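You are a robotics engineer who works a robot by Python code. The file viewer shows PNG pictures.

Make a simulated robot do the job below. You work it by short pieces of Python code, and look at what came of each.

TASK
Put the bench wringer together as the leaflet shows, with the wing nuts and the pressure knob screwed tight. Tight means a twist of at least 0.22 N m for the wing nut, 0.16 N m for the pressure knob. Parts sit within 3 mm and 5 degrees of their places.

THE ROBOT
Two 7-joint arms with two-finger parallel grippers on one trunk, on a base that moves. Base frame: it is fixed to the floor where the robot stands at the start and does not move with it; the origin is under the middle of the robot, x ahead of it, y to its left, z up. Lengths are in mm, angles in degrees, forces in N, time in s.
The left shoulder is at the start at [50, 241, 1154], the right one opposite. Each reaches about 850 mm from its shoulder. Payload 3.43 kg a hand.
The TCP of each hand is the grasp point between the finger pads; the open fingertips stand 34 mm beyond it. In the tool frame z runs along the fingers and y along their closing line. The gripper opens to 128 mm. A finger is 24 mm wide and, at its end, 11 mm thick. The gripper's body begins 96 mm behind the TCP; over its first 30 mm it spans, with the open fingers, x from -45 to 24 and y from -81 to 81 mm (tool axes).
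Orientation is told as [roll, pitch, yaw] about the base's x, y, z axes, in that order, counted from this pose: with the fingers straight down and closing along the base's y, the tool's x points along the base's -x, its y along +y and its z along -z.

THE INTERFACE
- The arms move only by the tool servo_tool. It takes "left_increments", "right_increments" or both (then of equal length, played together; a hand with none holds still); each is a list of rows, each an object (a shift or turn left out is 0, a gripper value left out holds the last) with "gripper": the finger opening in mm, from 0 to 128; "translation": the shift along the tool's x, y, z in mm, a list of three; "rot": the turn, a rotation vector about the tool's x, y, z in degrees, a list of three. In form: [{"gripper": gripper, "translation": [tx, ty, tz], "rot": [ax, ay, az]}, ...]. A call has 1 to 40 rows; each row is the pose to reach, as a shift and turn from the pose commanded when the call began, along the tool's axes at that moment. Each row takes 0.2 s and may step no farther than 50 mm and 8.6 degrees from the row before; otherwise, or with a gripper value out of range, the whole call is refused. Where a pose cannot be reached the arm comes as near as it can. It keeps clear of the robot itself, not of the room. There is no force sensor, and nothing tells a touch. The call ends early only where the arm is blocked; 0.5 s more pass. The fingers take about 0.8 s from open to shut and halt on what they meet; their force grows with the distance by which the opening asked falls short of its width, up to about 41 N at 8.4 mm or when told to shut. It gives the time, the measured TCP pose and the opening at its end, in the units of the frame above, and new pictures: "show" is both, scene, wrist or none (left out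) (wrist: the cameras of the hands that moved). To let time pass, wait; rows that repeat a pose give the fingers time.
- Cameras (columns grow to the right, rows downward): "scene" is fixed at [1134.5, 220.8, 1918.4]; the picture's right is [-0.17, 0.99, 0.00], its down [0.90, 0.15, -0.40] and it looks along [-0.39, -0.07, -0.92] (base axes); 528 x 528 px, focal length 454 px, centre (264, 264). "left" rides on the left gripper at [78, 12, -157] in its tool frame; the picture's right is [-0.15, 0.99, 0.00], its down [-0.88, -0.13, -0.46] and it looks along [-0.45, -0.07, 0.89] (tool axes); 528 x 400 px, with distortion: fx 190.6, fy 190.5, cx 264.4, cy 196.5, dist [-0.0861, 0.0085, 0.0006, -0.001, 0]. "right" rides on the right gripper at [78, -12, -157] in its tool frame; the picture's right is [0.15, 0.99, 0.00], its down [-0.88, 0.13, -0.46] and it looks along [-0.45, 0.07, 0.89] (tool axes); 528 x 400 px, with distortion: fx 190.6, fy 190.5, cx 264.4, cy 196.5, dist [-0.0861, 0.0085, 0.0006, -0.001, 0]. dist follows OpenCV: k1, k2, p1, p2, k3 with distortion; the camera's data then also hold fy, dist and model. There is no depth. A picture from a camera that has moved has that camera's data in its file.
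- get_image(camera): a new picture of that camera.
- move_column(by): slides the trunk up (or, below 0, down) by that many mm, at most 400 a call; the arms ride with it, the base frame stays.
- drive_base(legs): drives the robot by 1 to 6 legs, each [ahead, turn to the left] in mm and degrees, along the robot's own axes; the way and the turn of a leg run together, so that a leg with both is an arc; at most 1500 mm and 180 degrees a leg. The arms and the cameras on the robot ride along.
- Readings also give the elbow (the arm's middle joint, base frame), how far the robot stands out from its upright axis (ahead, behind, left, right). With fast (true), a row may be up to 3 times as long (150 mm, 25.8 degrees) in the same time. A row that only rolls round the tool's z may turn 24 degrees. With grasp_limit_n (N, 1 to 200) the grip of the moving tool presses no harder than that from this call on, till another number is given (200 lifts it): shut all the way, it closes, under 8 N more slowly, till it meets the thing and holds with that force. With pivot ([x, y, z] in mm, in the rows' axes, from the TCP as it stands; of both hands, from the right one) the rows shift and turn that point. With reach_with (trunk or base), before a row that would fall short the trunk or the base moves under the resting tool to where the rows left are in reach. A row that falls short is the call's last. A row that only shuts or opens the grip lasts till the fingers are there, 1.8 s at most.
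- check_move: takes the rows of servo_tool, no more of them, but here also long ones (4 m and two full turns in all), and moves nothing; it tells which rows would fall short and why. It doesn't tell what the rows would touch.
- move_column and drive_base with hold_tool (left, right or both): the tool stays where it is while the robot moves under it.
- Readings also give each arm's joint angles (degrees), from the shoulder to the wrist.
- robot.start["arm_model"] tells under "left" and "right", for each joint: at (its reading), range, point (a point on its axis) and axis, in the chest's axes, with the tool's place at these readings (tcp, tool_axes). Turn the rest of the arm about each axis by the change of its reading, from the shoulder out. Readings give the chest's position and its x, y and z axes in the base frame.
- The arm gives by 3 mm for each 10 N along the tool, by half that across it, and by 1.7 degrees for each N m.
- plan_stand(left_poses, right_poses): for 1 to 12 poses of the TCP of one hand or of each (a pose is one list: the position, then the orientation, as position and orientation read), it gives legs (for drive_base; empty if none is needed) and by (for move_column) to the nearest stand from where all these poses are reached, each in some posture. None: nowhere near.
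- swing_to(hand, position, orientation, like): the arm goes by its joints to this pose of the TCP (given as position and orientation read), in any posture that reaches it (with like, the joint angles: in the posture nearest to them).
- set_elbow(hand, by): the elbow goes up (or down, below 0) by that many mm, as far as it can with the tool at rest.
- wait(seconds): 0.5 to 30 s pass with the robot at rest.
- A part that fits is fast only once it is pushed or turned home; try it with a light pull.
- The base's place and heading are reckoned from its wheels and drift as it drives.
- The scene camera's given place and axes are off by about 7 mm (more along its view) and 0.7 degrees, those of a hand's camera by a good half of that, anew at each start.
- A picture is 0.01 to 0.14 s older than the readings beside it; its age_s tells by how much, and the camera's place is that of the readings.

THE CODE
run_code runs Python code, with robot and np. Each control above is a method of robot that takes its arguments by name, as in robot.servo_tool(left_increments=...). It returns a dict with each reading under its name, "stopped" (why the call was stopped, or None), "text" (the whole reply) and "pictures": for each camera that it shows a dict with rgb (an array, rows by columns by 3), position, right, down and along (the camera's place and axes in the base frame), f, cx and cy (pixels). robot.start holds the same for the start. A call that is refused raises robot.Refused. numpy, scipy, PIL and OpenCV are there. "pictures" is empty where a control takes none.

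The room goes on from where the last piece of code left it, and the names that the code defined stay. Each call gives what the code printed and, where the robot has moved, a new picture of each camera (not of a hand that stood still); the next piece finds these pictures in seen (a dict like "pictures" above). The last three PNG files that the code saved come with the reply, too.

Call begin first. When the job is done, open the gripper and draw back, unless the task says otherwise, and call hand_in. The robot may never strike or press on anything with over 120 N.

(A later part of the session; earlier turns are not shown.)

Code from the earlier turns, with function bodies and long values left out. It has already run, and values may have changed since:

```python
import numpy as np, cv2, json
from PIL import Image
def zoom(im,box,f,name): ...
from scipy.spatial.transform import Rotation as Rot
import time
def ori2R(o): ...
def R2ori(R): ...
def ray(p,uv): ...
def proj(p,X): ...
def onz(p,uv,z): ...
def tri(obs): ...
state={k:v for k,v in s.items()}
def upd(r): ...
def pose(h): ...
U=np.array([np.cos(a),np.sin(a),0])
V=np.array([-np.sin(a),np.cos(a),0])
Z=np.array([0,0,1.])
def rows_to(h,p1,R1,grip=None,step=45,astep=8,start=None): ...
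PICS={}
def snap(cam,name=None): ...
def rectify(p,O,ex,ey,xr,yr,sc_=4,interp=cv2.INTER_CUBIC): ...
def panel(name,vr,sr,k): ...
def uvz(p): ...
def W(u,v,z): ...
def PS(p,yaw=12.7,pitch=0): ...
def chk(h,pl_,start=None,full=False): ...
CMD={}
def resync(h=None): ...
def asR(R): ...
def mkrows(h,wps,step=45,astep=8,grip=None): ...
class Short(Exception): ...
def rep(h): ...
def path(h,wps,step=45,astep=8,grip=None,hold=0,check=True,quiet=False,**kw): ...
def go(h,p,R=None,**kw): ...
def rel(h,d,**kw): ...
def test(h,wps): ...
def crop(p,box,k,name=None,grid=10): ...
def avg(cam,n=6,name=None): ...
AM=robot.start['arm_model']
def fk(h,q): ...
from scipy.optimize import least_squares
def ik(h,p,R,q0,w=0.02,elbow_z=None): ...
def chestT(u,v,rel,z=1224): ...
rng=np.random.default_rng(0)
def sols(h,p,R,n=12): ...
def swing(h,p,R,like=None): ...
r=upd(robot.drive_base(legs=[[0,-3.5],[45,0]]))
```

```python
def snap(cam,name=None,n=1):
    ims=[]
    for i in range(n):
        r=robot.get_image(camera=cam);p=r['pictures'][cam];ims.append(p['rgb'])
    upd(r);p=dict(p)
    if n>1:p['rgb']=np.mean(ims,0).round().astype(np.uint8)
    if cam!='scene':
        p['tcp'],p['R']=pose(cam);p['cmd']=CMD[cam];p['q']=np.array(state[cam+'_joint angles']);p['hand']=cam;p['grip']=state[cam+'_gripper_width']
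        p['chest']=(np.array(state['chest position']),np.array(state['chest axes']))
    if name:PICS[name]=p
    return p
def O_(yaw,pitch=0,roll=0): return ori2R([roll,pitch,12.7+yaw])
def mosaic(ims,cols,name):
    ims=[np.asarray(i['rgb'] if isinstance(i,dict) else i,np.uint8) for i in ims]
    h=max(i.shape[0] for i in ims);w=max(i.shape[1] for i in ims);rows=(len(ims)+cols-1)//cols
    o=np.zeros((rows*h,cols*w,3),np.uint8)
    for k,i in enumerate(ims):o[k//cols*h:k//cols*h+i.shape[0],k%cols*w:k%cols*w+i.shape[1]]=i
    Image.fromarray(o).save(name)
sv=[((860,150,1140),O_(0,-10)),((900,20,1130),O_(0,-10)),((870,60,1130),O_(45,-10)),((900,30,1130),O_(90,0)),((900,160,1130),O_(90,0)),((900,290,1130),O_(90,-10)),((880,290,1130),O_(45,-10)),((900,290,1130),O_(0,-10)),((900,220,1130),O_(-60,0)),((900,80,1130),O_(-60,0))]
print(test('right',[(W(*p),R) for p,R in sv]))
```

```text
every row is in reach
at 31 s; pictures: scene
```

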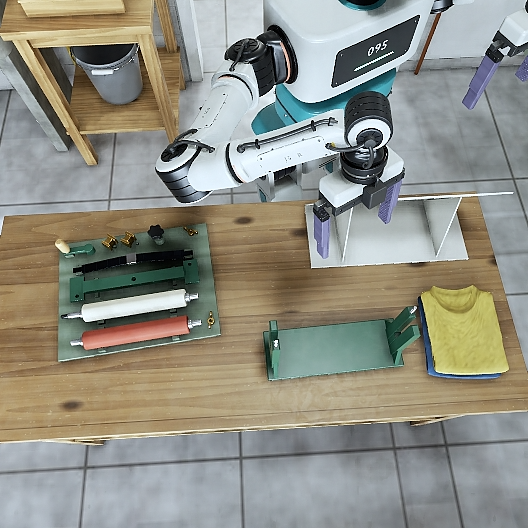

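```python
for i,(p,R) in enumerate(sv):
    go('right',W(*p),R);snap('right',f'f{i}',3)
mosaic([PICS[f'f{i}']['rgb'][:270] for i in range(10)],3,'a.png')
```

```text
right uvz [ 859.2  149.4 1139.5] ori [ -0.3 -10.1  12.6] err [-0.8 -0.6 -0.5] [-0.3 -0.2 -0.2] grip 127.9 j [106, 50, -85, 93, 92, -103, 71]
right uvz [ 897.4   18.1 1130.8] ori [ -0.1 -10.1  12.7] err [-2.6 -1.9  0.8] [-0.1 -0.1 -0. ] grip 127.9 j [105, 67, -84, 93, 88, -103, 53]
right uvz [ 869.6   58.  1131.4] ori [-0.2 -9.9 57.8] err [-0.4 -2.   1.4] [-0.2 -0.1  0.1] grip 127.9 j [104, 67, -82, 97, 95, -100, 14]
right uvz [ 898.6   28.1 1130.8] ori [  0.    0.1 102.9] err [-1.4 -1.9  0.8] [-0.1 -0.   0.2] grip 127.9 j [106, 60, -86, 80, 95, -109, -41]
right uvz [ 898.3  159.3 1131.9] ori [  0.    0.2 102.6] err [-1.7 -0.7  1.9] [-0.2 -0.  -0.1] grip 127.9 j [103, 41, -86, 70, 95, -106, -32]
right uvz [ 899.3  288.7 1131.2] ori [  0.1  -9.7 102.7] err [-0.7 -1.3  1.2] [-0.3  0.   0. ] grip 127.9 j [101, 25, -82, 55, 96, -97, -30]
right uvz [ 878.5  288.3 1131.1] ori [-0.1 -9.9 57.7] err [-1.5 -1.7  1.1] [-0.1 -0.  -0. ] grip 127.9 j [102, 29, -85, 70, 92, -95, 25]
right uvz [ 900.4  290.  1130.6] ori [  0.1 -10.2  12.7] err [0.4 0.  0.6] [ 0.1 -0.2  0. ] grip 127.9 j [104, 22, -89, 61, 89, -98, 66]
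right uvz [ 897.7  219.4 1131. ] ori [ -0.3  -0.1 -47.4] err [-2.3 -0.6  1. ] [-0.3  0.2 -0.1] grip 127.9 j [104, 31, -89, 60, 97, -104, 119]
right uvz [ 898.1   78.3 1129.6] ori [ -0.1   0.  -47.2] err [-1.9 -1.7 -0.4] [-0.1  0.1  0.1] grip 127.9 j [106, 54, -88, 78, 96, -106, 114]
at 46 s; pictures: scene, right, a.png
```

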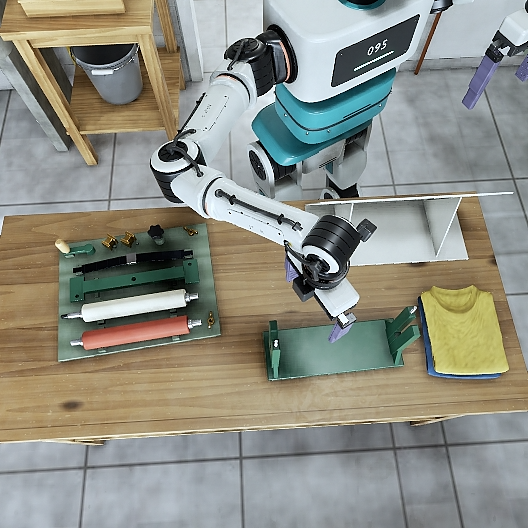

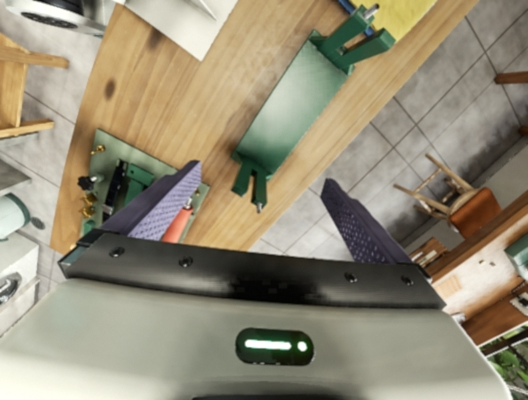

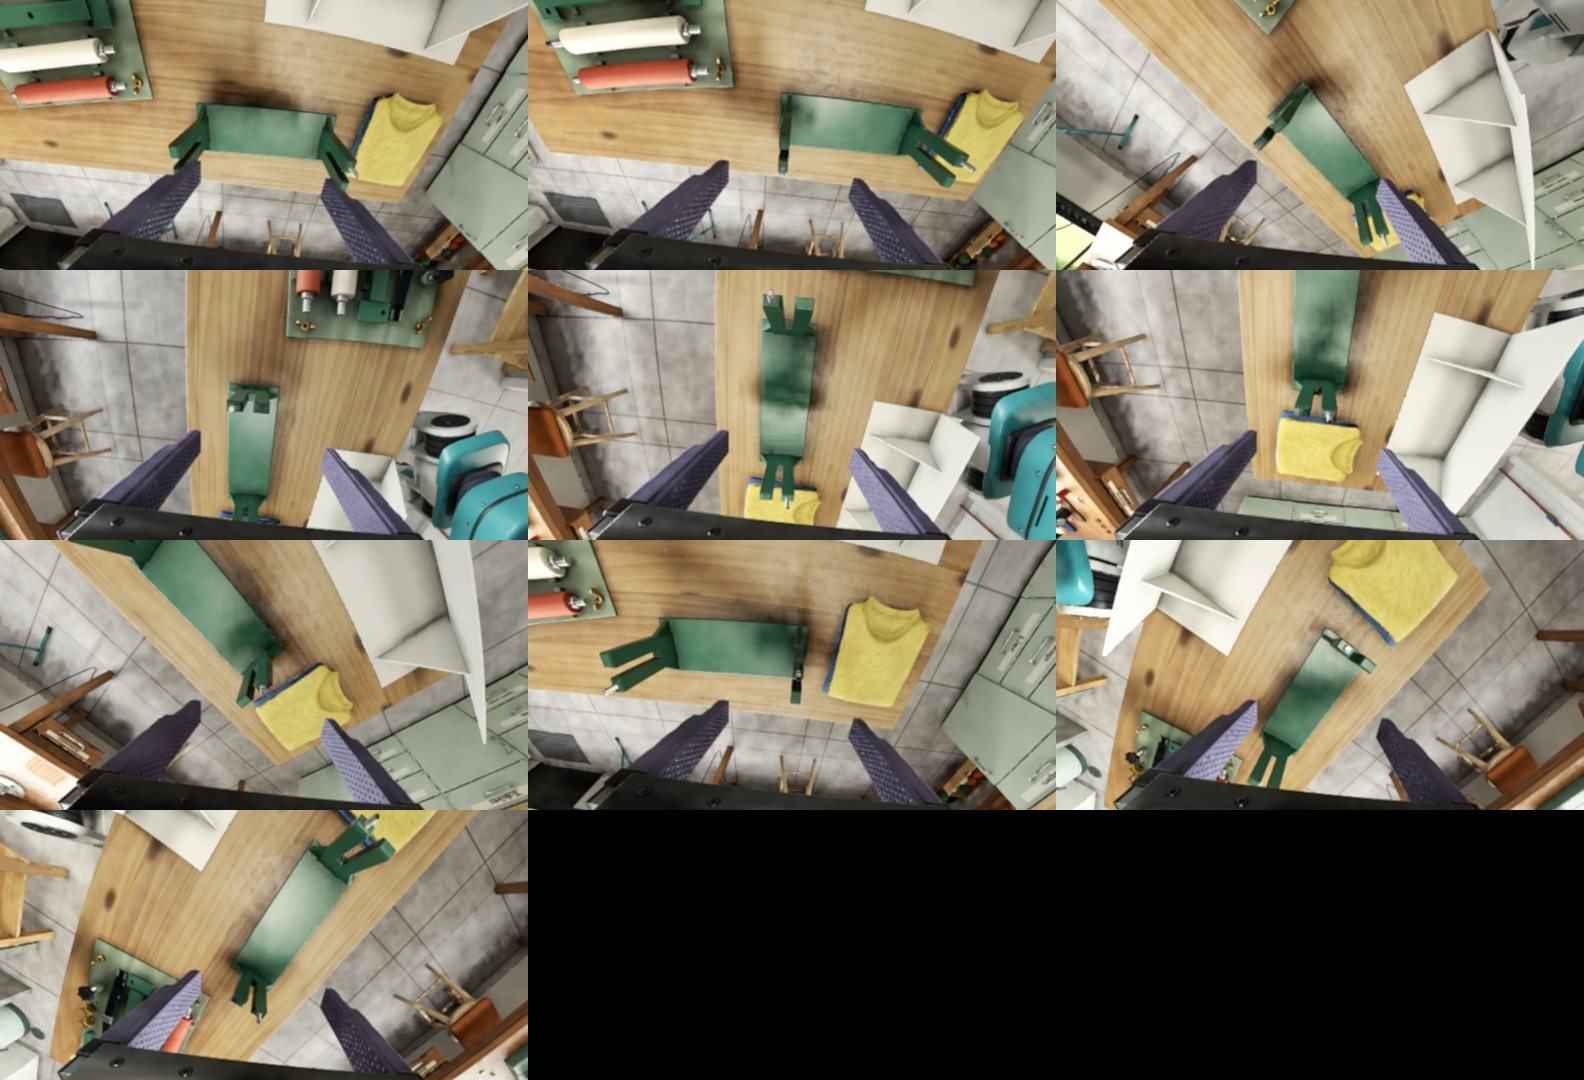

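```python
sv2=[((850,-150,1050),O_(-30,0)),((850,-330,980),O_(0,0)),((850,-480,980),O_(0,0)),((850,-480,980),O_(-60,0)),((720,-480,980),O_(-90,0)),((700,-330,980),O_(-90,0)),((760,-200,980),O_(-90,0)),((760,-200,980),O_(-10,0)),((780,-220,980),O_(90,0)),((700,-380,980),O_(90,0)),((660,-480,980),O_(45,0)),((660,-480,980),O_(0,0)),((660,-330,980),O_(0,0))]
print(test('right',[(W(*p),R) for p,R in sv2]))
for i,(p,R) in enumerate(sv2):
    go('right',W(*p),R);snap('right',f't{i}',3)
mosaic([PICS[f't{i}']['rgb'][:270] for i in range(13)],3,'a.png')
```

```text
right hand would fall short: row 5, 6, 7, 8 (row 5: the arm is stretched; short by 13.0 mm and 0.0 degrees; another posture of the arm reaches the last pose; with reach_with the robot looks for a place from which the rows are in reach)
right uvz [ 849.  -152.1 1050.7] ori [  0.3   0.3 -17.1] err [-1.  -2.1  0.7] [0.4 0.2 0.2] grip 127.9 j [98, 92, -87, 95, 91, -101, 62]
right uvz [ 848.3 -331.4  982.1] ori [ 0.1  0.3 12.8] err [-1.7 -1.4  2.1] [0.  0.3 0.1] grip 127.9 j [91, 100, -91, 71, 90, -90, -1]
Traceback (most recent call last):
  File "code22", line 5, in <module>
    go('right',W(*p),R);snap('right',f't{i}',3)
    ~~^^^^^^^^^^^^^^^^^
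  File "code12", line 40, in go
    def go(h,p,R=None,**kw): return path(h,[(p,R)],**kw)
                                    ~~~~^^^^^^^^^^^^^^^^
  File "code12", line 32, in path
    if 'every row is in reach' not in t: raise Short(t)
                                         ^^^^^^^^^^^^^^
Short: right hand would fall short: row 4 (row 4: the arm is stretched; short by 11.0 mm and 0.0 degrees; no clear posture reaches the last pose from here; it does with the tool turned by [-8.0, -13.0, 0.0] degrees about the base axes; with reach_with the robot looks for a place from which the rows are in reach)
at 49 s; pictures: scene, right
```

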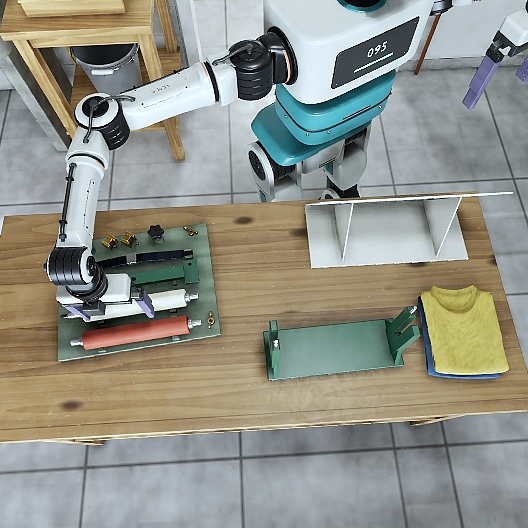

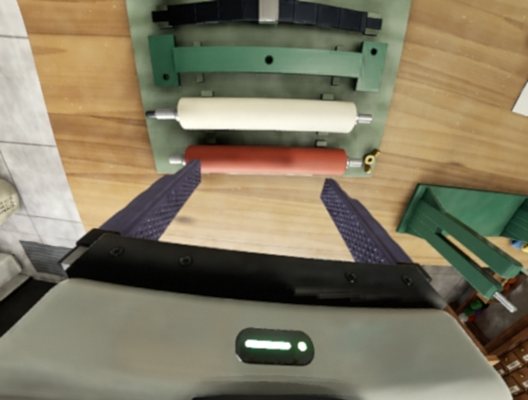

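```python
sv2[2]=((810,-460,980),O_(0,0));sv2[3]=((800,-460,980),O_(-60,0))
for i,(p,R) in enumerate(sv2):
    if i<2:continue
    try:
        go('right',W(*p),R);snap('right',f't{i}',3)
    except Short as e: print(i,e)
mosaic([PICS[f't{i}']['rgb'][:270] for i in range(13) if f't{i}' in PICS],3,'a.png')
```

```text
right uvz [ 808.5 -460.6  980.8] ori [ 0.4  0.2 12.6] err [-1.5 -0.6  0.8] [ 0.3  0.3 -0.1] grip 127.9 j [89, 100, -90, 44, 91, -90, -27]
right uvz [ 798.5 -461.3  981. ] ori [  0.1  -0.1 -47.5] err [-1.5 -1.3  1. ] [-0.  -0.1 -0.2] grip 127.9 j [86, 102, -88, 49, 92, -89, 35]
right uvz [ 719.1 -480.9  981.3] ori [  0.2  -0.2 -77.5] err [-0.9 -0.9  1.3] [-0.2 -0.2 -0.2] grip 127.9 j [88, 117, -89, 63, 91, -89, 64]
right uvz [ 697.4 -330.6  981.3] ori [  0.1  -0.6 -77.5] err [-2.6 -0.6  1.3] [-0.6 -0.2 -0.2] grip 127.9 j [88, 128, -89, 104, 91, -89, 94]
right uvz [ 759.8 -200.6  979.3] ori [  0.   -0.4 -77.4] err [-0.2 -0.6 -0.7] [-0.4 -0.1 -0.1] grip 127.9 j [87, 112, -88, 112, 90, -89, 119]
right uvz [ 759.2 -200.3  981.7] ori [ 0.2 -0.1  2.9] err [-0.8 -0.3  1.7] [ 0.2 -0.1  0.2] grip 127.9 j [86, 112, -87, 112, 91, -89, 38]
right uvz [ 779.9 -221.1  982.6] ori [ -0.1  -0.1 102.6] err [-0.1 -1.1  2.6] [ 0.1 -0.1 -0.1] grip 127.9 j [84, 110, -85, 106, 92, -88, -66]
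right uvz [ 699.1 -382.7  980.9] ori [  0.   -0.4 102.8] err [-0.9 -2.7  0.9] [0.4 0.1 0.1] grip 127.9 j [83, 128, -87, 93, 95, -87, -96]
right uvz [ 659.6 -482.1  981.3] ori [ 0.3 -0.3 57.5] err [-0.4 -2.1  1.3] [ 0.4  0.1 -0.2] grip 127.9 j [82, 128, -89, 73, 96, -87, -72]
right uvz [ 658.6 -482.   981.5] ori [ 0.   0.1 12.5] err [-1.4 -2.   1.5] [-0.   0.1 -0.2] grip 127.9 j [80, 128, -89, 74, 98, -85, -26]
right uvz [ 658.4 -330.9  981.9] ori [-0.3 -0.1 12.8] err [-1.6 -0.9  1.9] [-0.3 -0.2  0.1] grip 127.9 j [79, 136, -87, 110, 95, -83, 2]
at 67 s; pictures: scene, right, a.png
```

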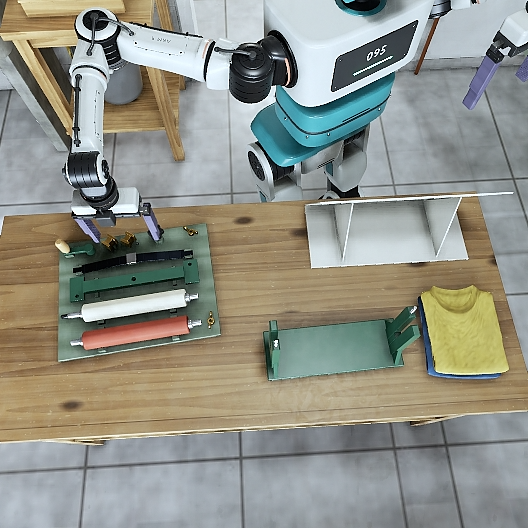

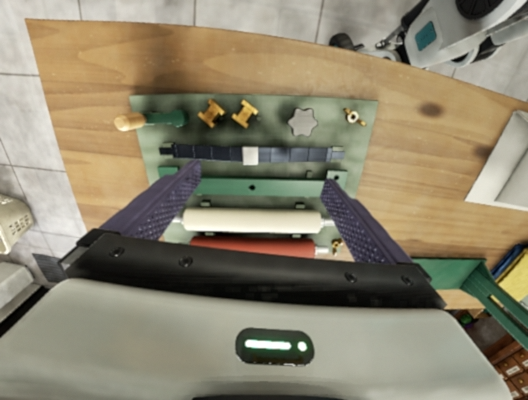

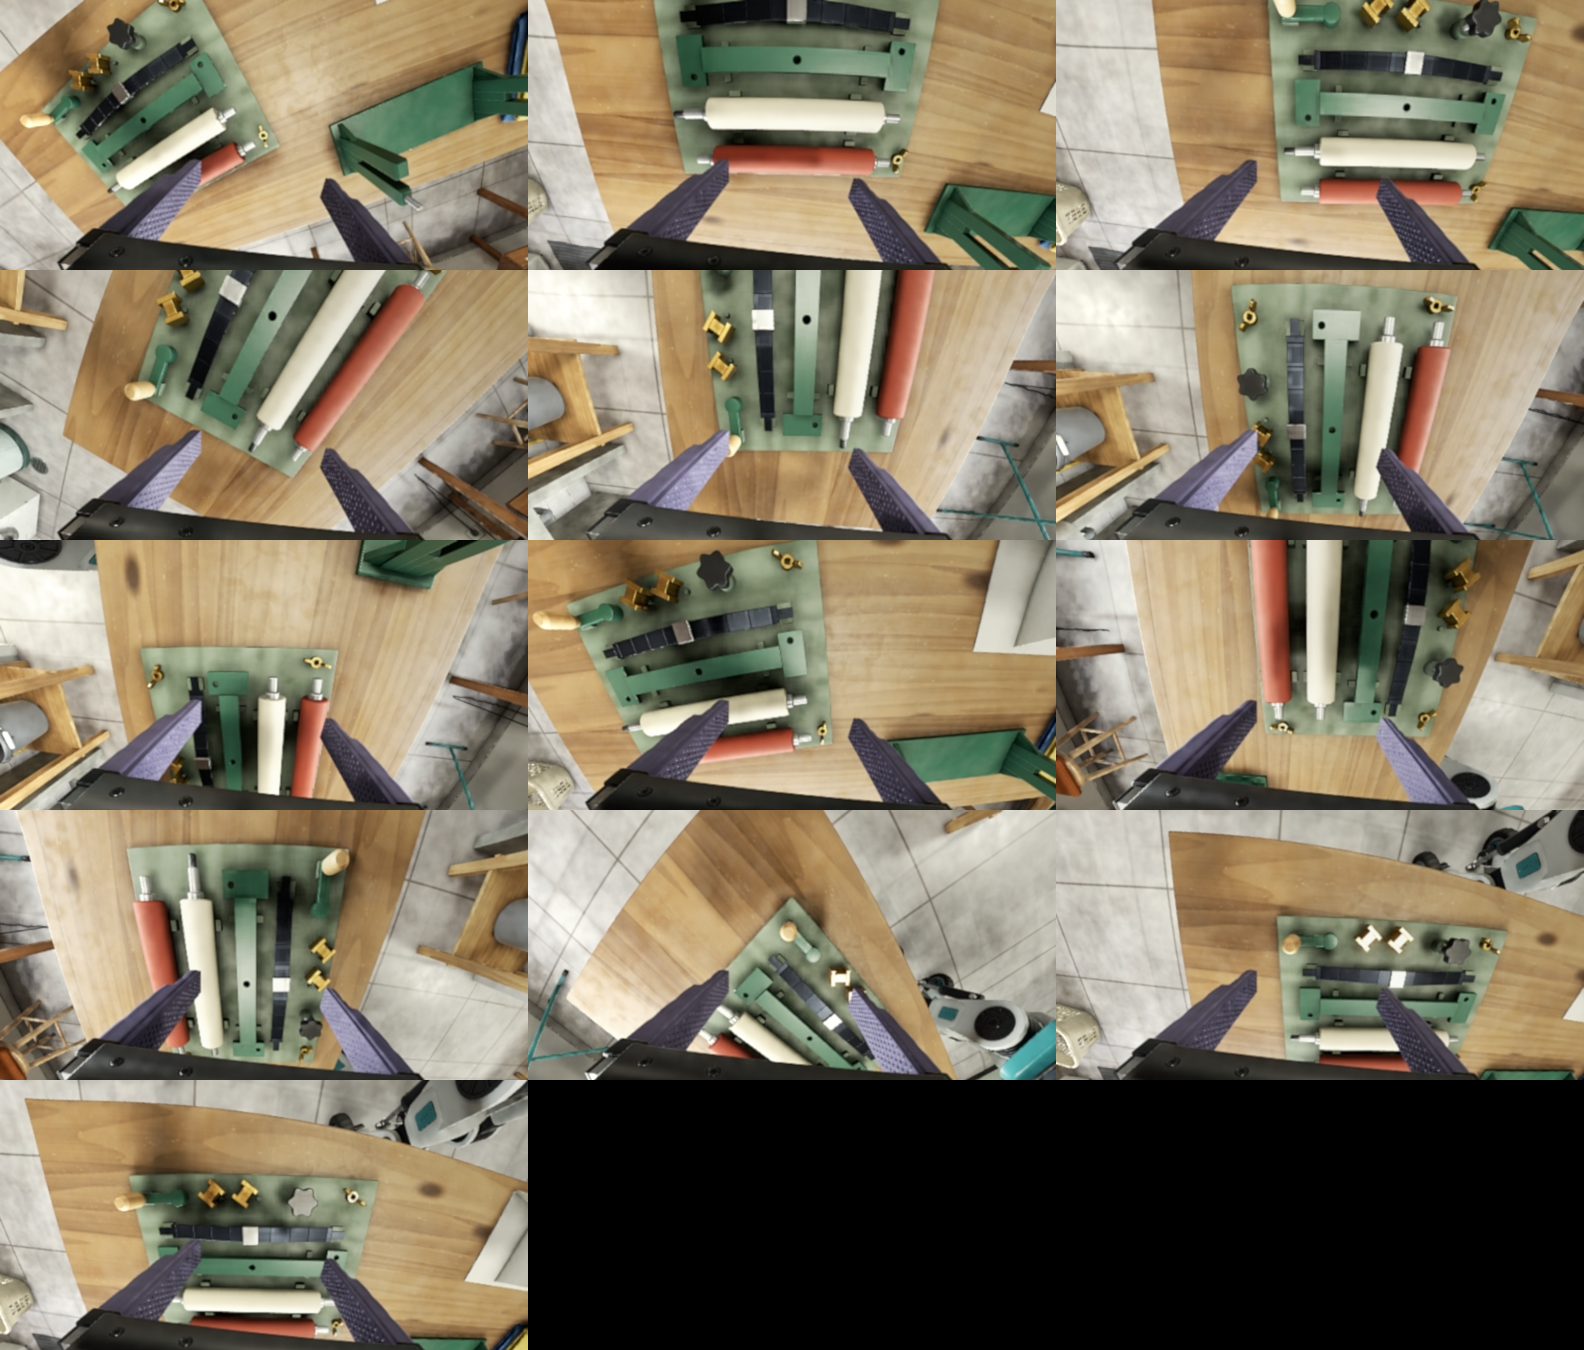

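```python
names=[f'f{i}' for i in range(10)]+[f't{i}' for i in range(13)]
def fitT(pairs):
    def f(x):
        Rx=Rot.from_rotvec(x[3:],degrees=True).as_matrix();r=[]
        for (pc,Rc),(pm,Rm) in pairs:
            r+=list((Rx@(pc-c0)+c0+x[:3]-pm)/0.8)+list(Rot.from_matrix(Rx@Rc@Rm.T).as_rotvec(degrees=True)/0.18)
        return np.array(r)
    c0=np.mean([a[0] for a,b in pairs],0)
    s_=least_squares(f,np.zeros(6));x=s_.x;Rx=Rot.from_rotvec(x[3:],degrees=True).as_matrix()
    print('fit',np.round(x,2).tolist(),'res',np.round(s_.fun.reshape(-1,6).std(0)*[.8,.8,.8,.18,.18,.18],2).tolist())
    return lambda c:(Rx@(c[0]-c0)+c0+x[:3],Rx@c[1])
fT=fitT([(PICS[n]['cmd'],(PICS[n]['tcp'],PICS[n]['R'])) for n in names])
for n in names:PICS[n]['cmd']=fT(PICS[n]['cmd'])
CMD['right']=fT(CMD['right'])
# nominal mount
MNT={}
for h,n in(('right','f0'),('left','ov0')):
    ms=[]
    for n in ([x for x in names] if h=='right' else [f'lf{i}' for i in range(9)]):
        p=PICS[n];Rc=np.stack([p['right'],p['down'],p['along']],1)
        ms.append(np.concatenate([p['R'].T@(p['position']-p['tcp']),Rot.from_matrix(p['R'].T@Rc).as_rotvec(degrees=True)]))
    ms=np.array(ms);print(h,np.round(ms.mean(0),2).tolist(),np.round(ms.std(0),2).tolist())
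    MNT[h]=(ms.mean(0)[:3],Rot.from_rotvec(ms.mean(0)[3:],degrees=True).as_matrix())
MNT0=dict(MNT)
def gmask(h):
    m=np.full((400,528),255,np.uint8)
    if h=='right':
        cv2.fillPoly(m,[np.array([(0,400),(0,300),(50,255),(88,222),(100,222),(160,168),(197,152),(208,160),(206,190),(165,236),(352,252),(315,200),(322,172),(340,175),(420,256),(528,290),(528,400)])],0)
    else:
        cv2.fillPoly(m,[np.array([(0,400),(0,330),(85,295),(100,262),(190,178),(208,175),(215,202),(182,260),(360,238),(321,188),(322,158),(338,158),(375,178),(432,226),(528,300),(528,400)])],0)
    return m
sift=cv2.SIFT_create(contrastThreshold=0.012,edgeThreshold=8)
def feats(p,h):
    g=cv2.cvtColor(np.asarray(p['rgb'],np.uint8),cv2.COLOR_RGB2GRAY)
    k,d=sift.detectAndCompute(g,gmask(h) if h!='scene' else None)
    uv=np.array([x.pt for x in k])-0.25
    d=np.sqrt(d/(d.sum(1,keepdims=True)+1e-6))
    return uv,d.astype(np.float32),np.array([x.size for x in k])
def undist(p,uv):
    uv=np.array(uv,float).reshape(-1,2)
    if 'dist' in p:
        K=np.array([[p['f'],0,p['cx']],[0,p['fy'],p['cy']],[0,0,1]])
        return cv2.undistortPointsIter(uv.reshape(-1,1,2),K,np.array(p['dist'],float),None,None,(3,100,1e-9))[:,0]
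    return (uv-[p['cx'],p['cy']])/p['f']
def rays(p,uv):
    q=undist(p,uv);d=q[:,:1]*p['right']+q[:,1:]*p['down']+p['along'];return d/np.linalg.norm(d,axis=1,keepdims=True)
def match(pa,fa,pb,fb,tol=0.02,ratio=0.8):
    da,db=rays(pa,fa[0]),rays(pb,fb[0]);b=pb['position']-pa['position'];b=b/np.linalg.norm(b)
    na=np.cross(b,da);na/=np.linalg.norm(na,axis=1,keepdims=True)
    E=np.abs(na@db.T);D=np.sqrt(np.maximum(2-2*fa[1]@fb[1].T,0))
    D2=D.copy();D2[(E>tol)|((da@b)[:,None]<(db@b)[None,:]-0.01)]=9
    j=D2.argmin(1);i=np.arange(len(j));best=D2[i,j];sec=np.partition(D2,1,1)[:,1];glob=np.partition(D,2,1)[:,2]
    ok=(best<0.42)&(best<ratio*sec)&(D2.argmin(0)[j]==i)&(best<0.9*glob)
    return np.stack([i[ok],j[ok]],1)
FE={n:feats(PICS[n],'right') for n in names};print([len(FE[n][0]) for n in names])
MT={}
for i,a_ in enumerate(names):
    for b_ in names[i+1:]:
        if np.linalg.norm(PICS[a_]['position']-PICS[b_]['position'])>20: MT[a_,b_]=match(PICS[a_],FE[a_],PICS[b_],FE[b_],0.025)
print(sum(len(m) for m in MT.values()))
```

```text
fit [-0.9, -1.49, 1.06, -0.04, -0.02, -0.01] res [0.75, 0.7, 0.75, 0.26, 0.15, 0.14]
right [78.05, -11.48, -156.86, -22.33, -19.29, 79.93] [1.18, 1.2, 0.65, 0.09, 0.08, 0.08]
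left [77.75, 11.3, -156.15, -20.06, -23.26, 96.4] [0.54, 0.85, 0.68, 0.09, 0.11, 0.05]
[1051, 1063, 1198, 1021, 1013, 859, 1038, 1082, 1156, 1216, 1205, 755, 861, 900, 805, 932, 900, 922, 935, 915, 891, 974, 962]
5282
at 67 s; pictures: none, as the robot has not moved
```

```python
r=robot.get_image(camera='right');print(r['text'],list(r.keys()));print(r['pictures']['right']['position'],PICS['t12']['position'])
from scipy.sparse import lil_matrix,coo_matrix
def tracks(MT,FE):
    par={}
    def fd(x):
        while par.setdefault(x,x)!=x: par[x]=par[par[x]];x=par[x]
        return x
    for (a_,b_),m in MT.items():
        for i,j in m:
            ka=(a_,tuple(np.round(FE[a_][0][i],2)));kb=(b_,tuple(np.round(FE[b_][0][j],2)));par[fd(ka)]=fd(kb)
    g={}
    for k in par:g.setdefault(fd(k),[]).append(k)
    return [t for t in g.values() if len(set(n for n,_ in t))==len(t)]
TR=[t for t in tracks(MT,FE) if len(t)>=3];print(len(TR),sum(map(len,TR)))
def BA(names,TR,mnt,sp=0.7,sa=0.15,iters=25,fixmount=False,verbose=True,sig=0.35,base='cmd'):
    idx={n:i for i,n in enumerate(names)};nv=len(names)
    X=[];ob=[]
    for t in TR:
        x,e=tri([(PICS[n],uv) for n,uv in t])
        ds=[(x-PICS[n]['position'])@PICS[n]['along'] for n,uv in t]
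        if min(ds)<80 or np.max(e/np.array(ds))>0.04 or max(ds)>3000:continue
        for n,uv in t:ob.append((idx[n],len(X),*undist(PICS[n],uv)[0]))
        X.append(x)
    X=np.array(X);ob=np.array(ob);vi=ob[:,0].astype(int);pi=ob[:,1].astype(int);q=ob[:,2:]
    Pt=np.array([PICS[n]['cmd'][0] for n in names]);Rt=np.array([PICS[n]['cmd'][1] for n in names])
    def cams(c):
        m=c[:6];d=c[6:].reshape(nv,6)
        Rv=Rot.from_rotvec(d[:,3:],degrees=True).as_matrix()@Rt
        mR=mnt[1]@Rot.from_rotvec(m[3:],degrees=True).as_matrix()
        return Pt+d[:,:3]+Rv@(mnt[0]+m[:3]),Rv@mR
    def res(c,X):
        C,Rc=cams(c);y=np.einsum('nji,nj->ni',Rc[vi],X[pi]-C[vi]);return (y[:,:2]/y[:,2:]-q)*190.6/sig
    c=np.zeros(6+6*nv);pw=np.concatenate([np.array([1/5]*3+[1/0.6]*3)*(1e4 if fixmount else 1),np.tile([1/sp]*3+[1/sa]*3,nv)])
    N=len(ob)
    for it in range(iters):
        r0=res(c,X);e=np.linalg.norm(r0,axis=1);k=max(1.5,10*0.7**it);w=1/(1+(e/k)**2)
        Jm=np.zeros((N,2,6));Jv=np.zeros((N,2,6));Jx=np.zeros((N,2,3))
        for a in range(6):
            c2=c.copy();c2[a]+=1e-3;Jm[:,:,a]=(res(c2,X)-r0)/1e-3
            c2=c.copy();c2[6+a::6]+=1e-3;Jv[:,:,a]=(res(c2,X)-r0)/1e-3
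        for a in range(3):
            X2=X.copy();X2[:,a]+=1e-2;Jx[:,:,a]=(res(c,X2)-r0)/1e-2
        sw=np.sqrt(w)[:,None,None];rr=np.repeat(np.arange(2*N).reshape(N,2,1),15,2)
        cc=np.concatenate([np.broadcast_to(np.arange(6),(N,6)),6+6*vi[:,None]+np.arange(6),len(c)+3*pi[:,None]+np.arange(3)],1)[:,None,:].repeat(2,1)
        J=coo_matrix(((np.concatenate([Jm,Jv,Jx],2)*sw).ravel(),(rr.ravel(),cc.ravel())),shape=(2*N,len(c)+X.size)).tocsr()
        H=(J.T@J).toarray();g=J.T@(r0*sw[:,:,0]).ravel()
        H[np.arange(len(c)),np.arange(len(c))]+=pw**2;g[:len(c)]+=pw**2*c
        H[np.arange(len(c),len(H)),np.arange(len(c),len(H))]+=1e-5
        dx=-np.linalg.solve(H,g);c+=dx[:len(c)];X=X+dx[len(c):].reshape(-1,3)
    cov=np.linalg.inv(H)[:len(c),:len(c)];e=np.linalg.norm(res(c,X),axis=1)*sig
    if verbose:print('obs',N,'median px',round(np.median(e),2),'inl',np.mean(e<1).round(2),'mount',np.round(c[:6],2).tolist(),'sd',np.round(np.sqrt(np.diag(cov))[:6],2).tolist())
    return dict(c=c,X=X,cams=cams(c),cov=cov,e=e,pi=pi,vi=vi,mnt=(mnt[0]+c[:3],mnt[1]@Rot.from_rotvec(c[3:6],degrees=True).as_matrix()))
t0=time.time();B=BA(names,TR,MNT0['right'],sp=2,sa=0.4);print(time.time()-t0)
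d=B['c'][6:].reshape(-1,6)
rd=np.array([np.concatenate([PICS[n]['tcp']-PICS[n]['cmd'][0],Rot.from_matrix(PICS[n]['R']@PICS[n]['cmd'][1].T).as_rotvec(degrees=True)]) for n in names])
for n,a_,b_ in zip(names,d,rd):print(n,np.round(a_,2).tolist(),np.round(b_,2).tolist())
print(np.round(d.std(0),2).tolist(),[round(np.corrcoef(d[:,k],rd[:,k])[0,1],2) for k in range(6)])
```

```text
taken ['stopped', 'text', 'taken', 'pictures']
[ 640.1 -206.8 1138.1] [ 640.1 -206.8 1138.1]
696 2705
obs 2198 median px 0.28 inl 0.81 mount [-3.56, 1.47, 3.0, -0.19, 0.23, 0.29] sd [0.59, 0.57, 3.8, 0.1, 0.1, 0.11]
8.694321870803833
f0 [0.94, -0.67, -0.85, -0.25, -0.0, -0.2] [0.17, 0.63, -1.35, -0.22, -0.14, -0.14]
f1 [0.59, -2.24, -0.34, 0.11, -0.03, 0.03] [-1.2, -0.92, -0.16, -0.03, -0.1, -0.0]
f2 [0.33, -0.14, 0.04, -0.28, -0.22, -0.24] [0.95, -0.56, 0.48, -0.15, -0.09, 0.08]
f3 [-0.57, -0.11, -0.63, -0.08, 0.14, -0.01] [-0.1, -0.68, -0.15, -0.06, -0.0, 0.21]
f4 [-0.88, 1.03, 0.19, -0.44, -0.11, 0.03] [-0.66, 0.39, 1.05, -0.15, -0.02, -0.09]
f5 [-1.26, 1.59, 1.06, -0.45, -0.14, 0.13] [0.39, -0.03, 0.45, -0.27, 0.05, 0.03]
f6 [-0.27, -0.27, 0.03, -0.07, -0.08, -0.12] [-0.3, -0.54, 0.36, -0.1, -0.01, -0.0]
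f7 [0.62, 0.33, 0.56, -0.0, -0.13, -0.08] [1.19, 1.57, -0.15, 0.18, -0.15, 0.03]
f8 [0.45, 1.05, 0.79, -0.16, 0.23, -0.01] [-1.28, 0.36, 0.2, -0.24, 0.17, -0.09]
f9 [-0.19, -1.95, -0.63, 0.14, -0.0, -0.03] [-0.62, -0.66, -1.31, -0.03, 0.09, 0.11]
t0 [-0.78, -0.27, -0.16, 0.28, 0.26, 0.15] [0.42, -0.74, -0.38, 0.42, 0.22, 0.21]
t1 [-0.67, -0.35, 0.01, 0.21, 0.32, 0.07] [-0.43, -0.18, 0.88, 0.07, 0.33, 0.11]
t2 [-1.06, 1.09, -0.87, 0.5, 0.3, -0.01] [-0.36, 0.63, -0.52, 0.39, 0.3, -0.09]
t3 [0.24, -0.05, -0.41, 0.05, -0.1, -0.12] [-0.2, -0.07, -0.32, 0.04, -0.12, -0.19]
t4 [0.24, -0.02, 1.72, -0.16, -0.19, -0.29] [0.25, 0.41, -0.02, -0.11, -0.22, -0.19]
t5 [-0.5, 0.9, -0.22, -0.5, -0.18, -0.07] [-1.5, 0.36, 0.1, -0.52, -0.21, -0.19]
t6 [1.2, 1.05, -0.52, -0.36, 0.13, -0.14] [0.82, 0.86, -1.81, -0.35, -0.07, -0.09]
t7 [0.1, 0.4, 0.68, 0.21, -0.03, 0.14] [0.22, 1.06, 0.59, 0.25, -0.07, 0.21]
t8 [0.15, -0.11, -0.28, 0.14, -0.23, 0.05] [1.01, 0.48, 1.48, 0.16, -0.06, -0.09]
t9 [-0.06, -1.03, 0.23, 0.52, -0.03, 0.05] [0.62, -1.26, -0.33, 0.43, 0.11, 0.11]
t10 [1.18, -1.05, 0.21, 0.37, 0.02, -0.15] [1.09, -0.62, -0.01, 0.46, 0.11, -0.18]
t11 [0.81, -0.34, -0.69, 0.17, 0.13, 0.47] [-0.01, -0.72, 0.19, 0.02, 0.12, -0.19]
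t12 [-0.63, 1.16, 0.09, -0.44, -0.09, 0.16] [-0.47, 0.24, 0.71, -0.23, -0.14, 0.11]
[0.7, 0.96, 0.63, 0.3, 0.16, 0.16] [np.float64(0.34), np.float64(0.61), np.float64(0.39), np.float64(0.91), np.float64(0.8), np.float64(0.27)]
at 67 s; pictures: none, as the robot has not moved
```

```python
def pic_tcp(p,h):
    Rc=np.stack([p['right'],p['down'],p['along']],1);R=Rc@MNT0[h][1].T
    R=Rot.from_matrix(R).as_matrix()
    return p['position']-R@MNT0[h][0],R
rp=np.array([np.concatenate([pic_tcp(PICS[n],'right')[0]-PICS[n]['cmd'][0],Rot.from_matrix(pic_tcp(PICS[n],'right')[1]@PICS[n]['cmd'][1].T).as_rotvec(degrees=True)]) for n in names])
def fkw(p):
    pp,RR,_,_=fk(p['hand'],p['q']);Rc=p['chest'][1].T
    return p['chest'][0]+Rc@pp,Rot.from_matrix(Rc@RR).as_matrix()
rf=np.array([np.concatenate([fkw(PICS[n])[0]-PICS[n]['cmd'][0],Rot.from_matrix(fkw(PICS[n])[1]@PICS[n]['cmd'][1].T).as_rotvec(degrees=True)]) for n in names])
for nm,x in (('reading',rd),('pic',rp),('fk',rf),('avg',(rd+rp)/2)):
    print(nm,'mean',np.round(x.mean(0),2).tolist(),'sd',np.round(x.std(0),2).tolist(),'sd vs BA',np.round((x-d).std(0),2).tolist(),'vs read',np.round((x-rd).std(0),2).tolist())
print(np.round(rp-rd,2)[:8].tolist())
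r=upd(robot.wait(seconds=0.5));print(state['right_position'],state['right_orientation'],PICS['t12']['tcp'],pic_tcp(PICS['t12'],'right')[0],R2ori(pic_tcp(PICS['t12'],'right')[1]))
p=snap('right');print(pic_tcp(p,'right')[0])
```

```text
reading mean [0.0, -0.0, 0.0, -0.0, 0.0, -0.01] sd [0.75, 0.7, 0.75, 0.26, 0.15, 0.14] sd vs BA [0.83, 0.77, 0.77, 0.12, 0.1, 0.18] vs read [0.0, 0.0, 0.0, 0.0, 0.0, 0.0]
pic mean [-0.91, -0.47, 0.0, -0.0, 0.01, -0.01] sd [0.62, 0.9, 0.6, 0.24, 0.15, 0.14] sd vs BA [0.42, 0.99, 0.7, 0.12, 0.11, 0.15] vs read [0.85, 1.04, 0.65, 0.08, 0.07, 0.09]
fk mean [0.18, -0.26, -0.04, -0.0, -0.0, -0.0] sd [0.55, 0.5, 0.71, 0.24, 0.15, 0.12] sd vs BA [0.63, 0.95, 0.85, 0.1, 0.07, 0.15] vs read [0.68, 0.8, 0.68, 0.07, 0.07, 0.09]
avg mean [-0.46, -0.23, 0.0, -0.0, 0.01, -0.01] sd [0.54, 0.62, 0.6, 0.24, 0.15, 0.13] sd vs BA [0.5, 0.72, 0.66, 0.12, 0.1, 0.16] vs read [0.43, 0.52, 0.33, 0.04, 0.04, 0.04]
[[-0.44, -1.55, 0.17, 0.07, -0.02, 0.01], [1.62, -0.25, -0.08, -0.02, 0.13, 0.01], [-1.16, 0.24, 0.39, -0.11, 0.0, -0.15], [-1.17, 0.53, 0.98, 0.03, 0.07, 0.02], [-0.74, -0.33, -1.15, 0.05, 0.02, 0.21], [-2.06, 1.19, 0.59, 0.09, -0.03, -0.03], [-1.2, 0.7, 0.09, 0.0, -0.0, -0.11], [-1.5, -1.92, -0.52, -0.14, -0.0, -0.07]]
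[715.1, -178.3, 981.8] [0.0, 0.0, 12.8] [ 715.  -178.1  981.9] [ 714.  -179.1  981.3] [-0.3 -0.1 12.8]
[ 712.9 -179.9  981.7]
at 67 s; pictures: scene
```

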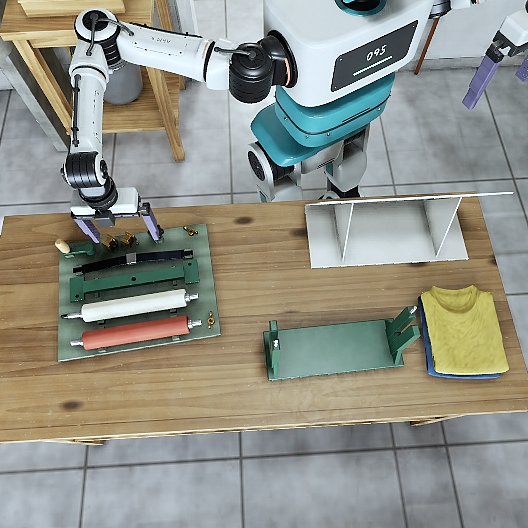

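```python
MNT['right']=(B['mnt'][0]-np.array([0,0,2.]),B['mnt'][1])
def setcam(p,T=None):
    h=p['hand'];P,R=T if T is not None else p.get('T',p['cmd'])
    Rc=R@MNT[h][1];p['position']=P+R@MNT[h][0];p['right'],p['down'],p['along']=Rc[:,0],Rc[:,1],Rc[:,2];return p
for i,n in enumerate(names):
    p=PICS[n];p['T']=(p['cmd'][0]+d[i,:3],Rot.from_rotvec(d[i,3:],degrees=True).as_matrix()@p['cmd'][1]);setcam(p)
LOG={'left':[],'right':[]}
def look(h,name=None,n=3,w=0.8):
    upd(robot.wait(seconds=w));p=snap(h,name,n);p['rawcam']={k:p[k] for k in('position','right','down','along')}
    LOG[h].append((CMD[h],pose(h)));return setcam(p)
def boxpts(x,y,z,st=10):
    g=[np.linspace(a,b,max(2,int(np.ceil((b-a)/st))+1)) for a,b in(x,y,z)]
    return np.stack(np.meshgrid(*g),-1).reshape(-1,3)
def handpts(g,h='right'):
    sgn=-1 if h=='right' else 1
    return np.vstack([boxpts((-12,12),(g/2,g/2+12),(-20,34),6),boxpts((-12,12),(-g/2-12,-g/2),(-20,34),6),boxpts((-16,16),(g/2,g/2+17),(-96,-20)),boxpts((-16,16),(-g/2-17,-g/2),(-96,-20)),
      boxpts((-45,24),(-81,81),(-126,-96),15),boxpts((-45,45),(-62,62),(-185,-126),20),boxpts((45,108),(12*sgn-28,12*sgn+28),(-195,-143),15),boxpts((-55,55),(-60,60),(-295,-185),25)])
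OBS=dict(table=((481,1077),(-730,616),(700,802)),tray=((540,895),(-565,-125),(800,870)),crank=((590,640),(-550,-500),(800,905)),knob=((560,620),(-315,-260),(800,885)),
  frameR=((855,975),(-22,18),(800,1040)),frameL=((840,960),(280,320),(800,1040)),shirts=((780,1000),(360,590),(800,860)),
  lf0=((495,695),(100,540),(800,880)),lf1=((535,680),(100,540),(880,970)),lf2=((585,665),(100,540),(970,1070)))
MUV=np.stack([U,V,Z],1)
def clear(p,R,g=128,h='right',skip=()):
    P=(p+handpts(g,h)@R.T)@MUV;best=(1e9,None)
    for n,b in OBS.items():
        if n in skip:continue
        b=np.array(b,float);dd=np.linalg.norm(np.maximum(np.maximum(b[:,0]-P,P-b[:,1]),0),axis=1).min()
        if dd<best[0]:best=(round(dd),n)
    return best
def clearpath(h,wps,g=128,skip=(),start=None):
    pp,Rp=start or CMD[h];out=[]
    for w in wps:
        p,R=np.array(w[0]),(Rp if w[1] is None else asR(w[1]));rv=Rot.from_matrix(Rp.T@R).as_rotvec()
        out.append(min(clear(pp+(p-pp)*t,Rp@Rot.from_rotvec(rv*t).as_matrix(),g,h,skip) for t in np.linspace(0,1,13)));pp,Rp=p,R
    return out
def campose(h,c,R): return np.array(c)-R@MNT[h][0],R
def top(p,z,ur,vr,k=4,grid=20):
    o=rectify(p,z*Z,V,U,vr,ur,k)
    if grid:
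        for v in range(int(np.ceil(vr[0]/grid))*grid,int(vr[1]),grid):
            X=int((v-vr[0])*k);cv2.line(o,(X,0),(X,8),(255,255,0),1);cv2.putText(o,str(v),(X-14,20),0,0.38,(255,255,0),1)
        for u in range(int(np.ceil(ur[0]/grid))*grid,int(ur[1]),grid):
            Y=int((u-ur[0])*k);cv2.line(o,(0,Y),(8,Y),(255,255,0),1);cv2.putText(o,str(u),(10,Y+4),0,0.38,(255,255,0),1)
    return o
def sv_(im,name='a.png'):Image.fromarray(im).save(name)
Xs=B['X']@MUV
m=(Xs[:,2]>770)&(Xs[:,2]<830);print(np.histogram(Xs[m,2],np.arange(780,830,2)))
sv_(top(PICS['t9'],825,(530,910),(-580,-120),3))
sv_(top(PICS['t12'],825,(530,700),(-580,-160),4),'b.png')
```

```text
(array([ 1,  1,  0,  1,  0,  0,  4,  6,  5, 14, 43, 46, 27,  8, 13, 13,  5,  6, 10,  8,  9,  9,  7,  3]), array([780, 782, 784, 786, 788, 790, 792, 794, 796, 798, 800, 802, 804, 806, 808, 810, 812, 814, 816, 818, 820, 822, 824, 826, 828]))
at 67 s; pictures: a.png, b.png
```

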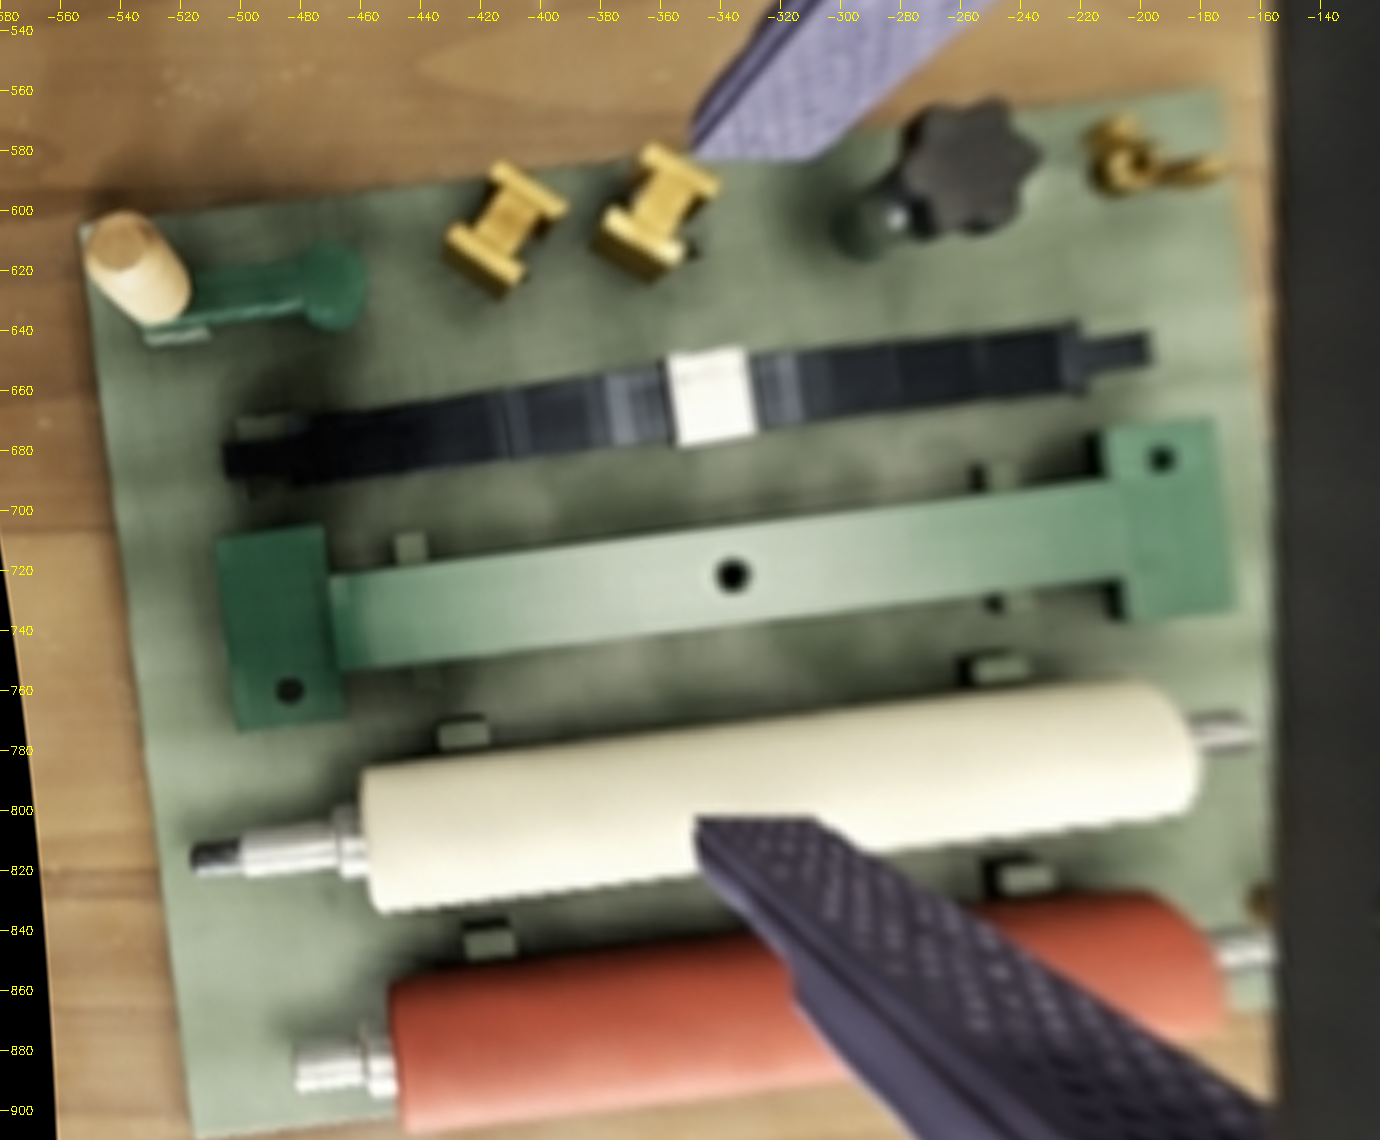

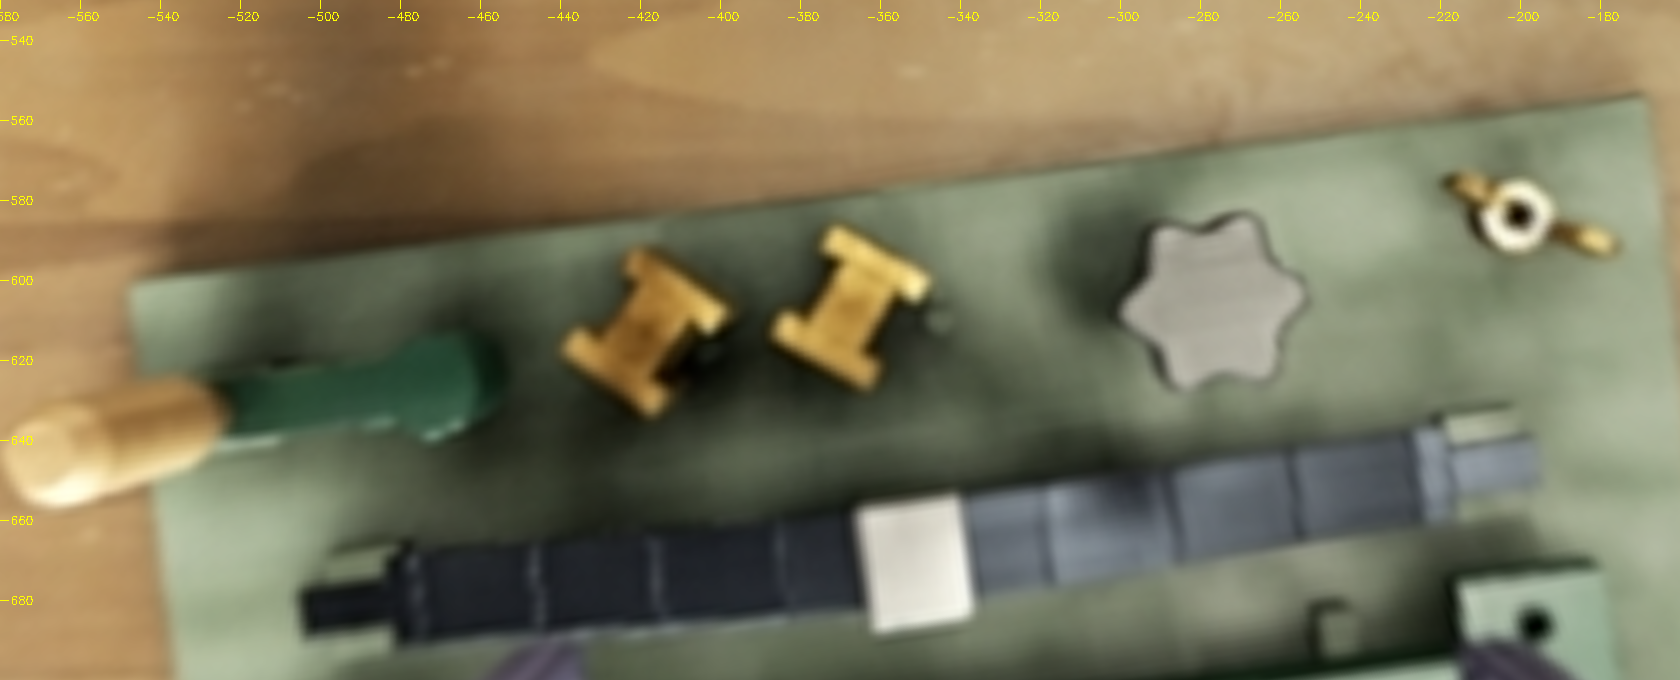

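```python
def OT(yaw,pitch=0,spin=0): return ori2R([0,pitch,12.7+yaw])@Rot.from_euler('z',spin,degrees=True).as_matrix()
cv=[((500,-400,1020),OT(0,-40)),((500,-470,900),OT(0,-75)),((500,-385,890),OT(0,-78)),((500,-330,900),OT(15,-78)),((540,-400,920),OT(60,-75)),((540,-560,920),OT(30,-75))]
wps=[campose('right',W(*c),R) for c,R in cv]
print([uvz(p) for p,R in wps]);print(clearpath('right',wps));print(test('right',wps))
```

```text
[array([ 657.3, -390. ,  948.5]), array([ 669.8, -460. ,  931.6]), array([ 667.9, -375. ,  930.5]), array([ 659.6, -276.9,  940.5]), array([ 616.2, -247.9,  951.6]), array([ 682.1, -466.4,  951.6])]
[(45, 'crank'), (18, 'crank'), (16, 'crank'), (25, 'tray'), (7, 'tray'), (14, 'tray')]
right hand would fall short: row 2, 3, 4, 5, 6, 7, 8, 9, 10 (row 2: joint 2, 5 at its end (1 is at the shoulder); short by 12.0 mm and 8.0 degrees; another posture of the arm reaches the last pose; with reach_with the robot looks for a place from which the rows are in reach)
at 67 s; pictures: scene
```

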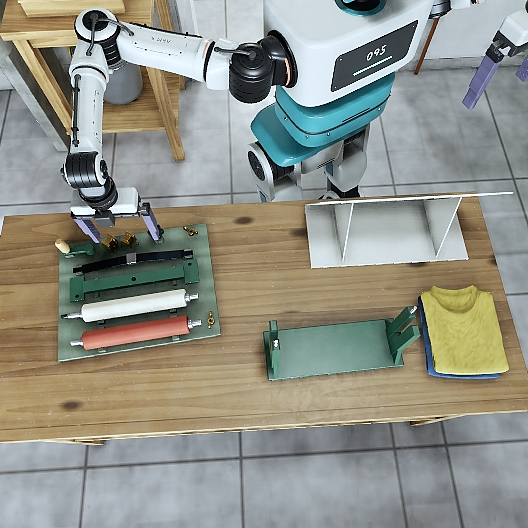

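```python
def chest(): return np.array(state['chest position']),np.array(state['chest axes']).T
def wsols(h,p,R,n=25,show=6):
    c,Rc=chest();rg=np.array(AM[h]['range']);out=[]
    for i in range(n):
        q0=rg[:,0]+(rg[:,1]-rg[:,0])*(0.1+0.8*rng.random(7))
        q,e=ik(h,Rc.T@(p-c),Rc.T@R,q0,0.002)
        if e<1: out.append((min((q-rg[:,0]).min(),(rg[:,1]-q).min()),q,uvz(c+Rc@fk(h,q)[2][3])))
    out=sorted(out,key=lambda t:-t[0])
    for o in out[:show]:print(round(o[0]),np.round(o[1]).astype(int).tolist(),'elbow',np.round(o[2]))
    return out
for k in(1,3,4):
    print(k);o=wsols('right',*wps[k],n=25,show=7)
```

```text
1
35 [-23, 16, 108, 81, -90, 80, 106] elbow [ 374. -171.  944.]
35 [-23, 16, 108, 81, 89, -80, -74] elbow [ 375. -171.  944.]
33 [-33, 14, 99, 81, 101, -70, -74] elbow [ 332. -182.  963.]
33 [-21, 17, 110, 81, -93, 82, 106] elbow [ 383. -170.  941.]
10 [-56, 14, 77, 81, -46, 49, 93] elbow [ 263. -223. 1042.]
9 [146, 87, 82, 81, 123, 106, 30] elbow [ 574. -299. 1209.]
9 [-35, 93, -97, 81, -57, -106, -150] elbow [ 574. -299. 1209.]
3
18 [-17, -5, 103, 110, -84, 88, 108] elbow [341. -61. 916.]
16 [-36, -7, 88, 110, -70, 70, 104] elbow [263. -93. 959.]
16 [-31, -7, 92, 110, -74, 75, 106] elbow [281. -83. 946.]
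14 [-52, -4, 73, 110, -54, 55, 95] elbow [ 215. -135. 1017.]
10 [-3, 0, 116, 110, 85, -105, -71] elbow [419. -49. 902.]
4 [166, 79, 74, 110, 98, 109, -3] elbow [ 580. -293. 1250.]
2 [74, 143, -145, 110, -126, -55, -170] elbow [ 316. -307. 1263.]
4
15 [27, 108, -132, 86, 48, 98, 6] elbow [ 529. -310. 1280.]
14 [-52, 19, 77, 86, -51, 101, 86] elbow [ 289. -234. 1032.]
13 [-51, 18, 78, 86, 128, -102, -93] elbow [ 292. -230. 1025.]
12 [10, 105, -122, 86, 54, 103, 2] elbow [ 556. -301. 1271.]
10 [3, 104, -118, 86, 56, 105, 0] elbow [ 566. -298. 1267.]
8 [-58, 20, 73, 86, 134, -97, -98] elbow [ 281. -246. 1056.]
7 [84, 140, -132, 86, -1, 80, 46] elbow [ 330. -317. 1223.]
at 67 s; pictures: none, as the robot has not moved
```

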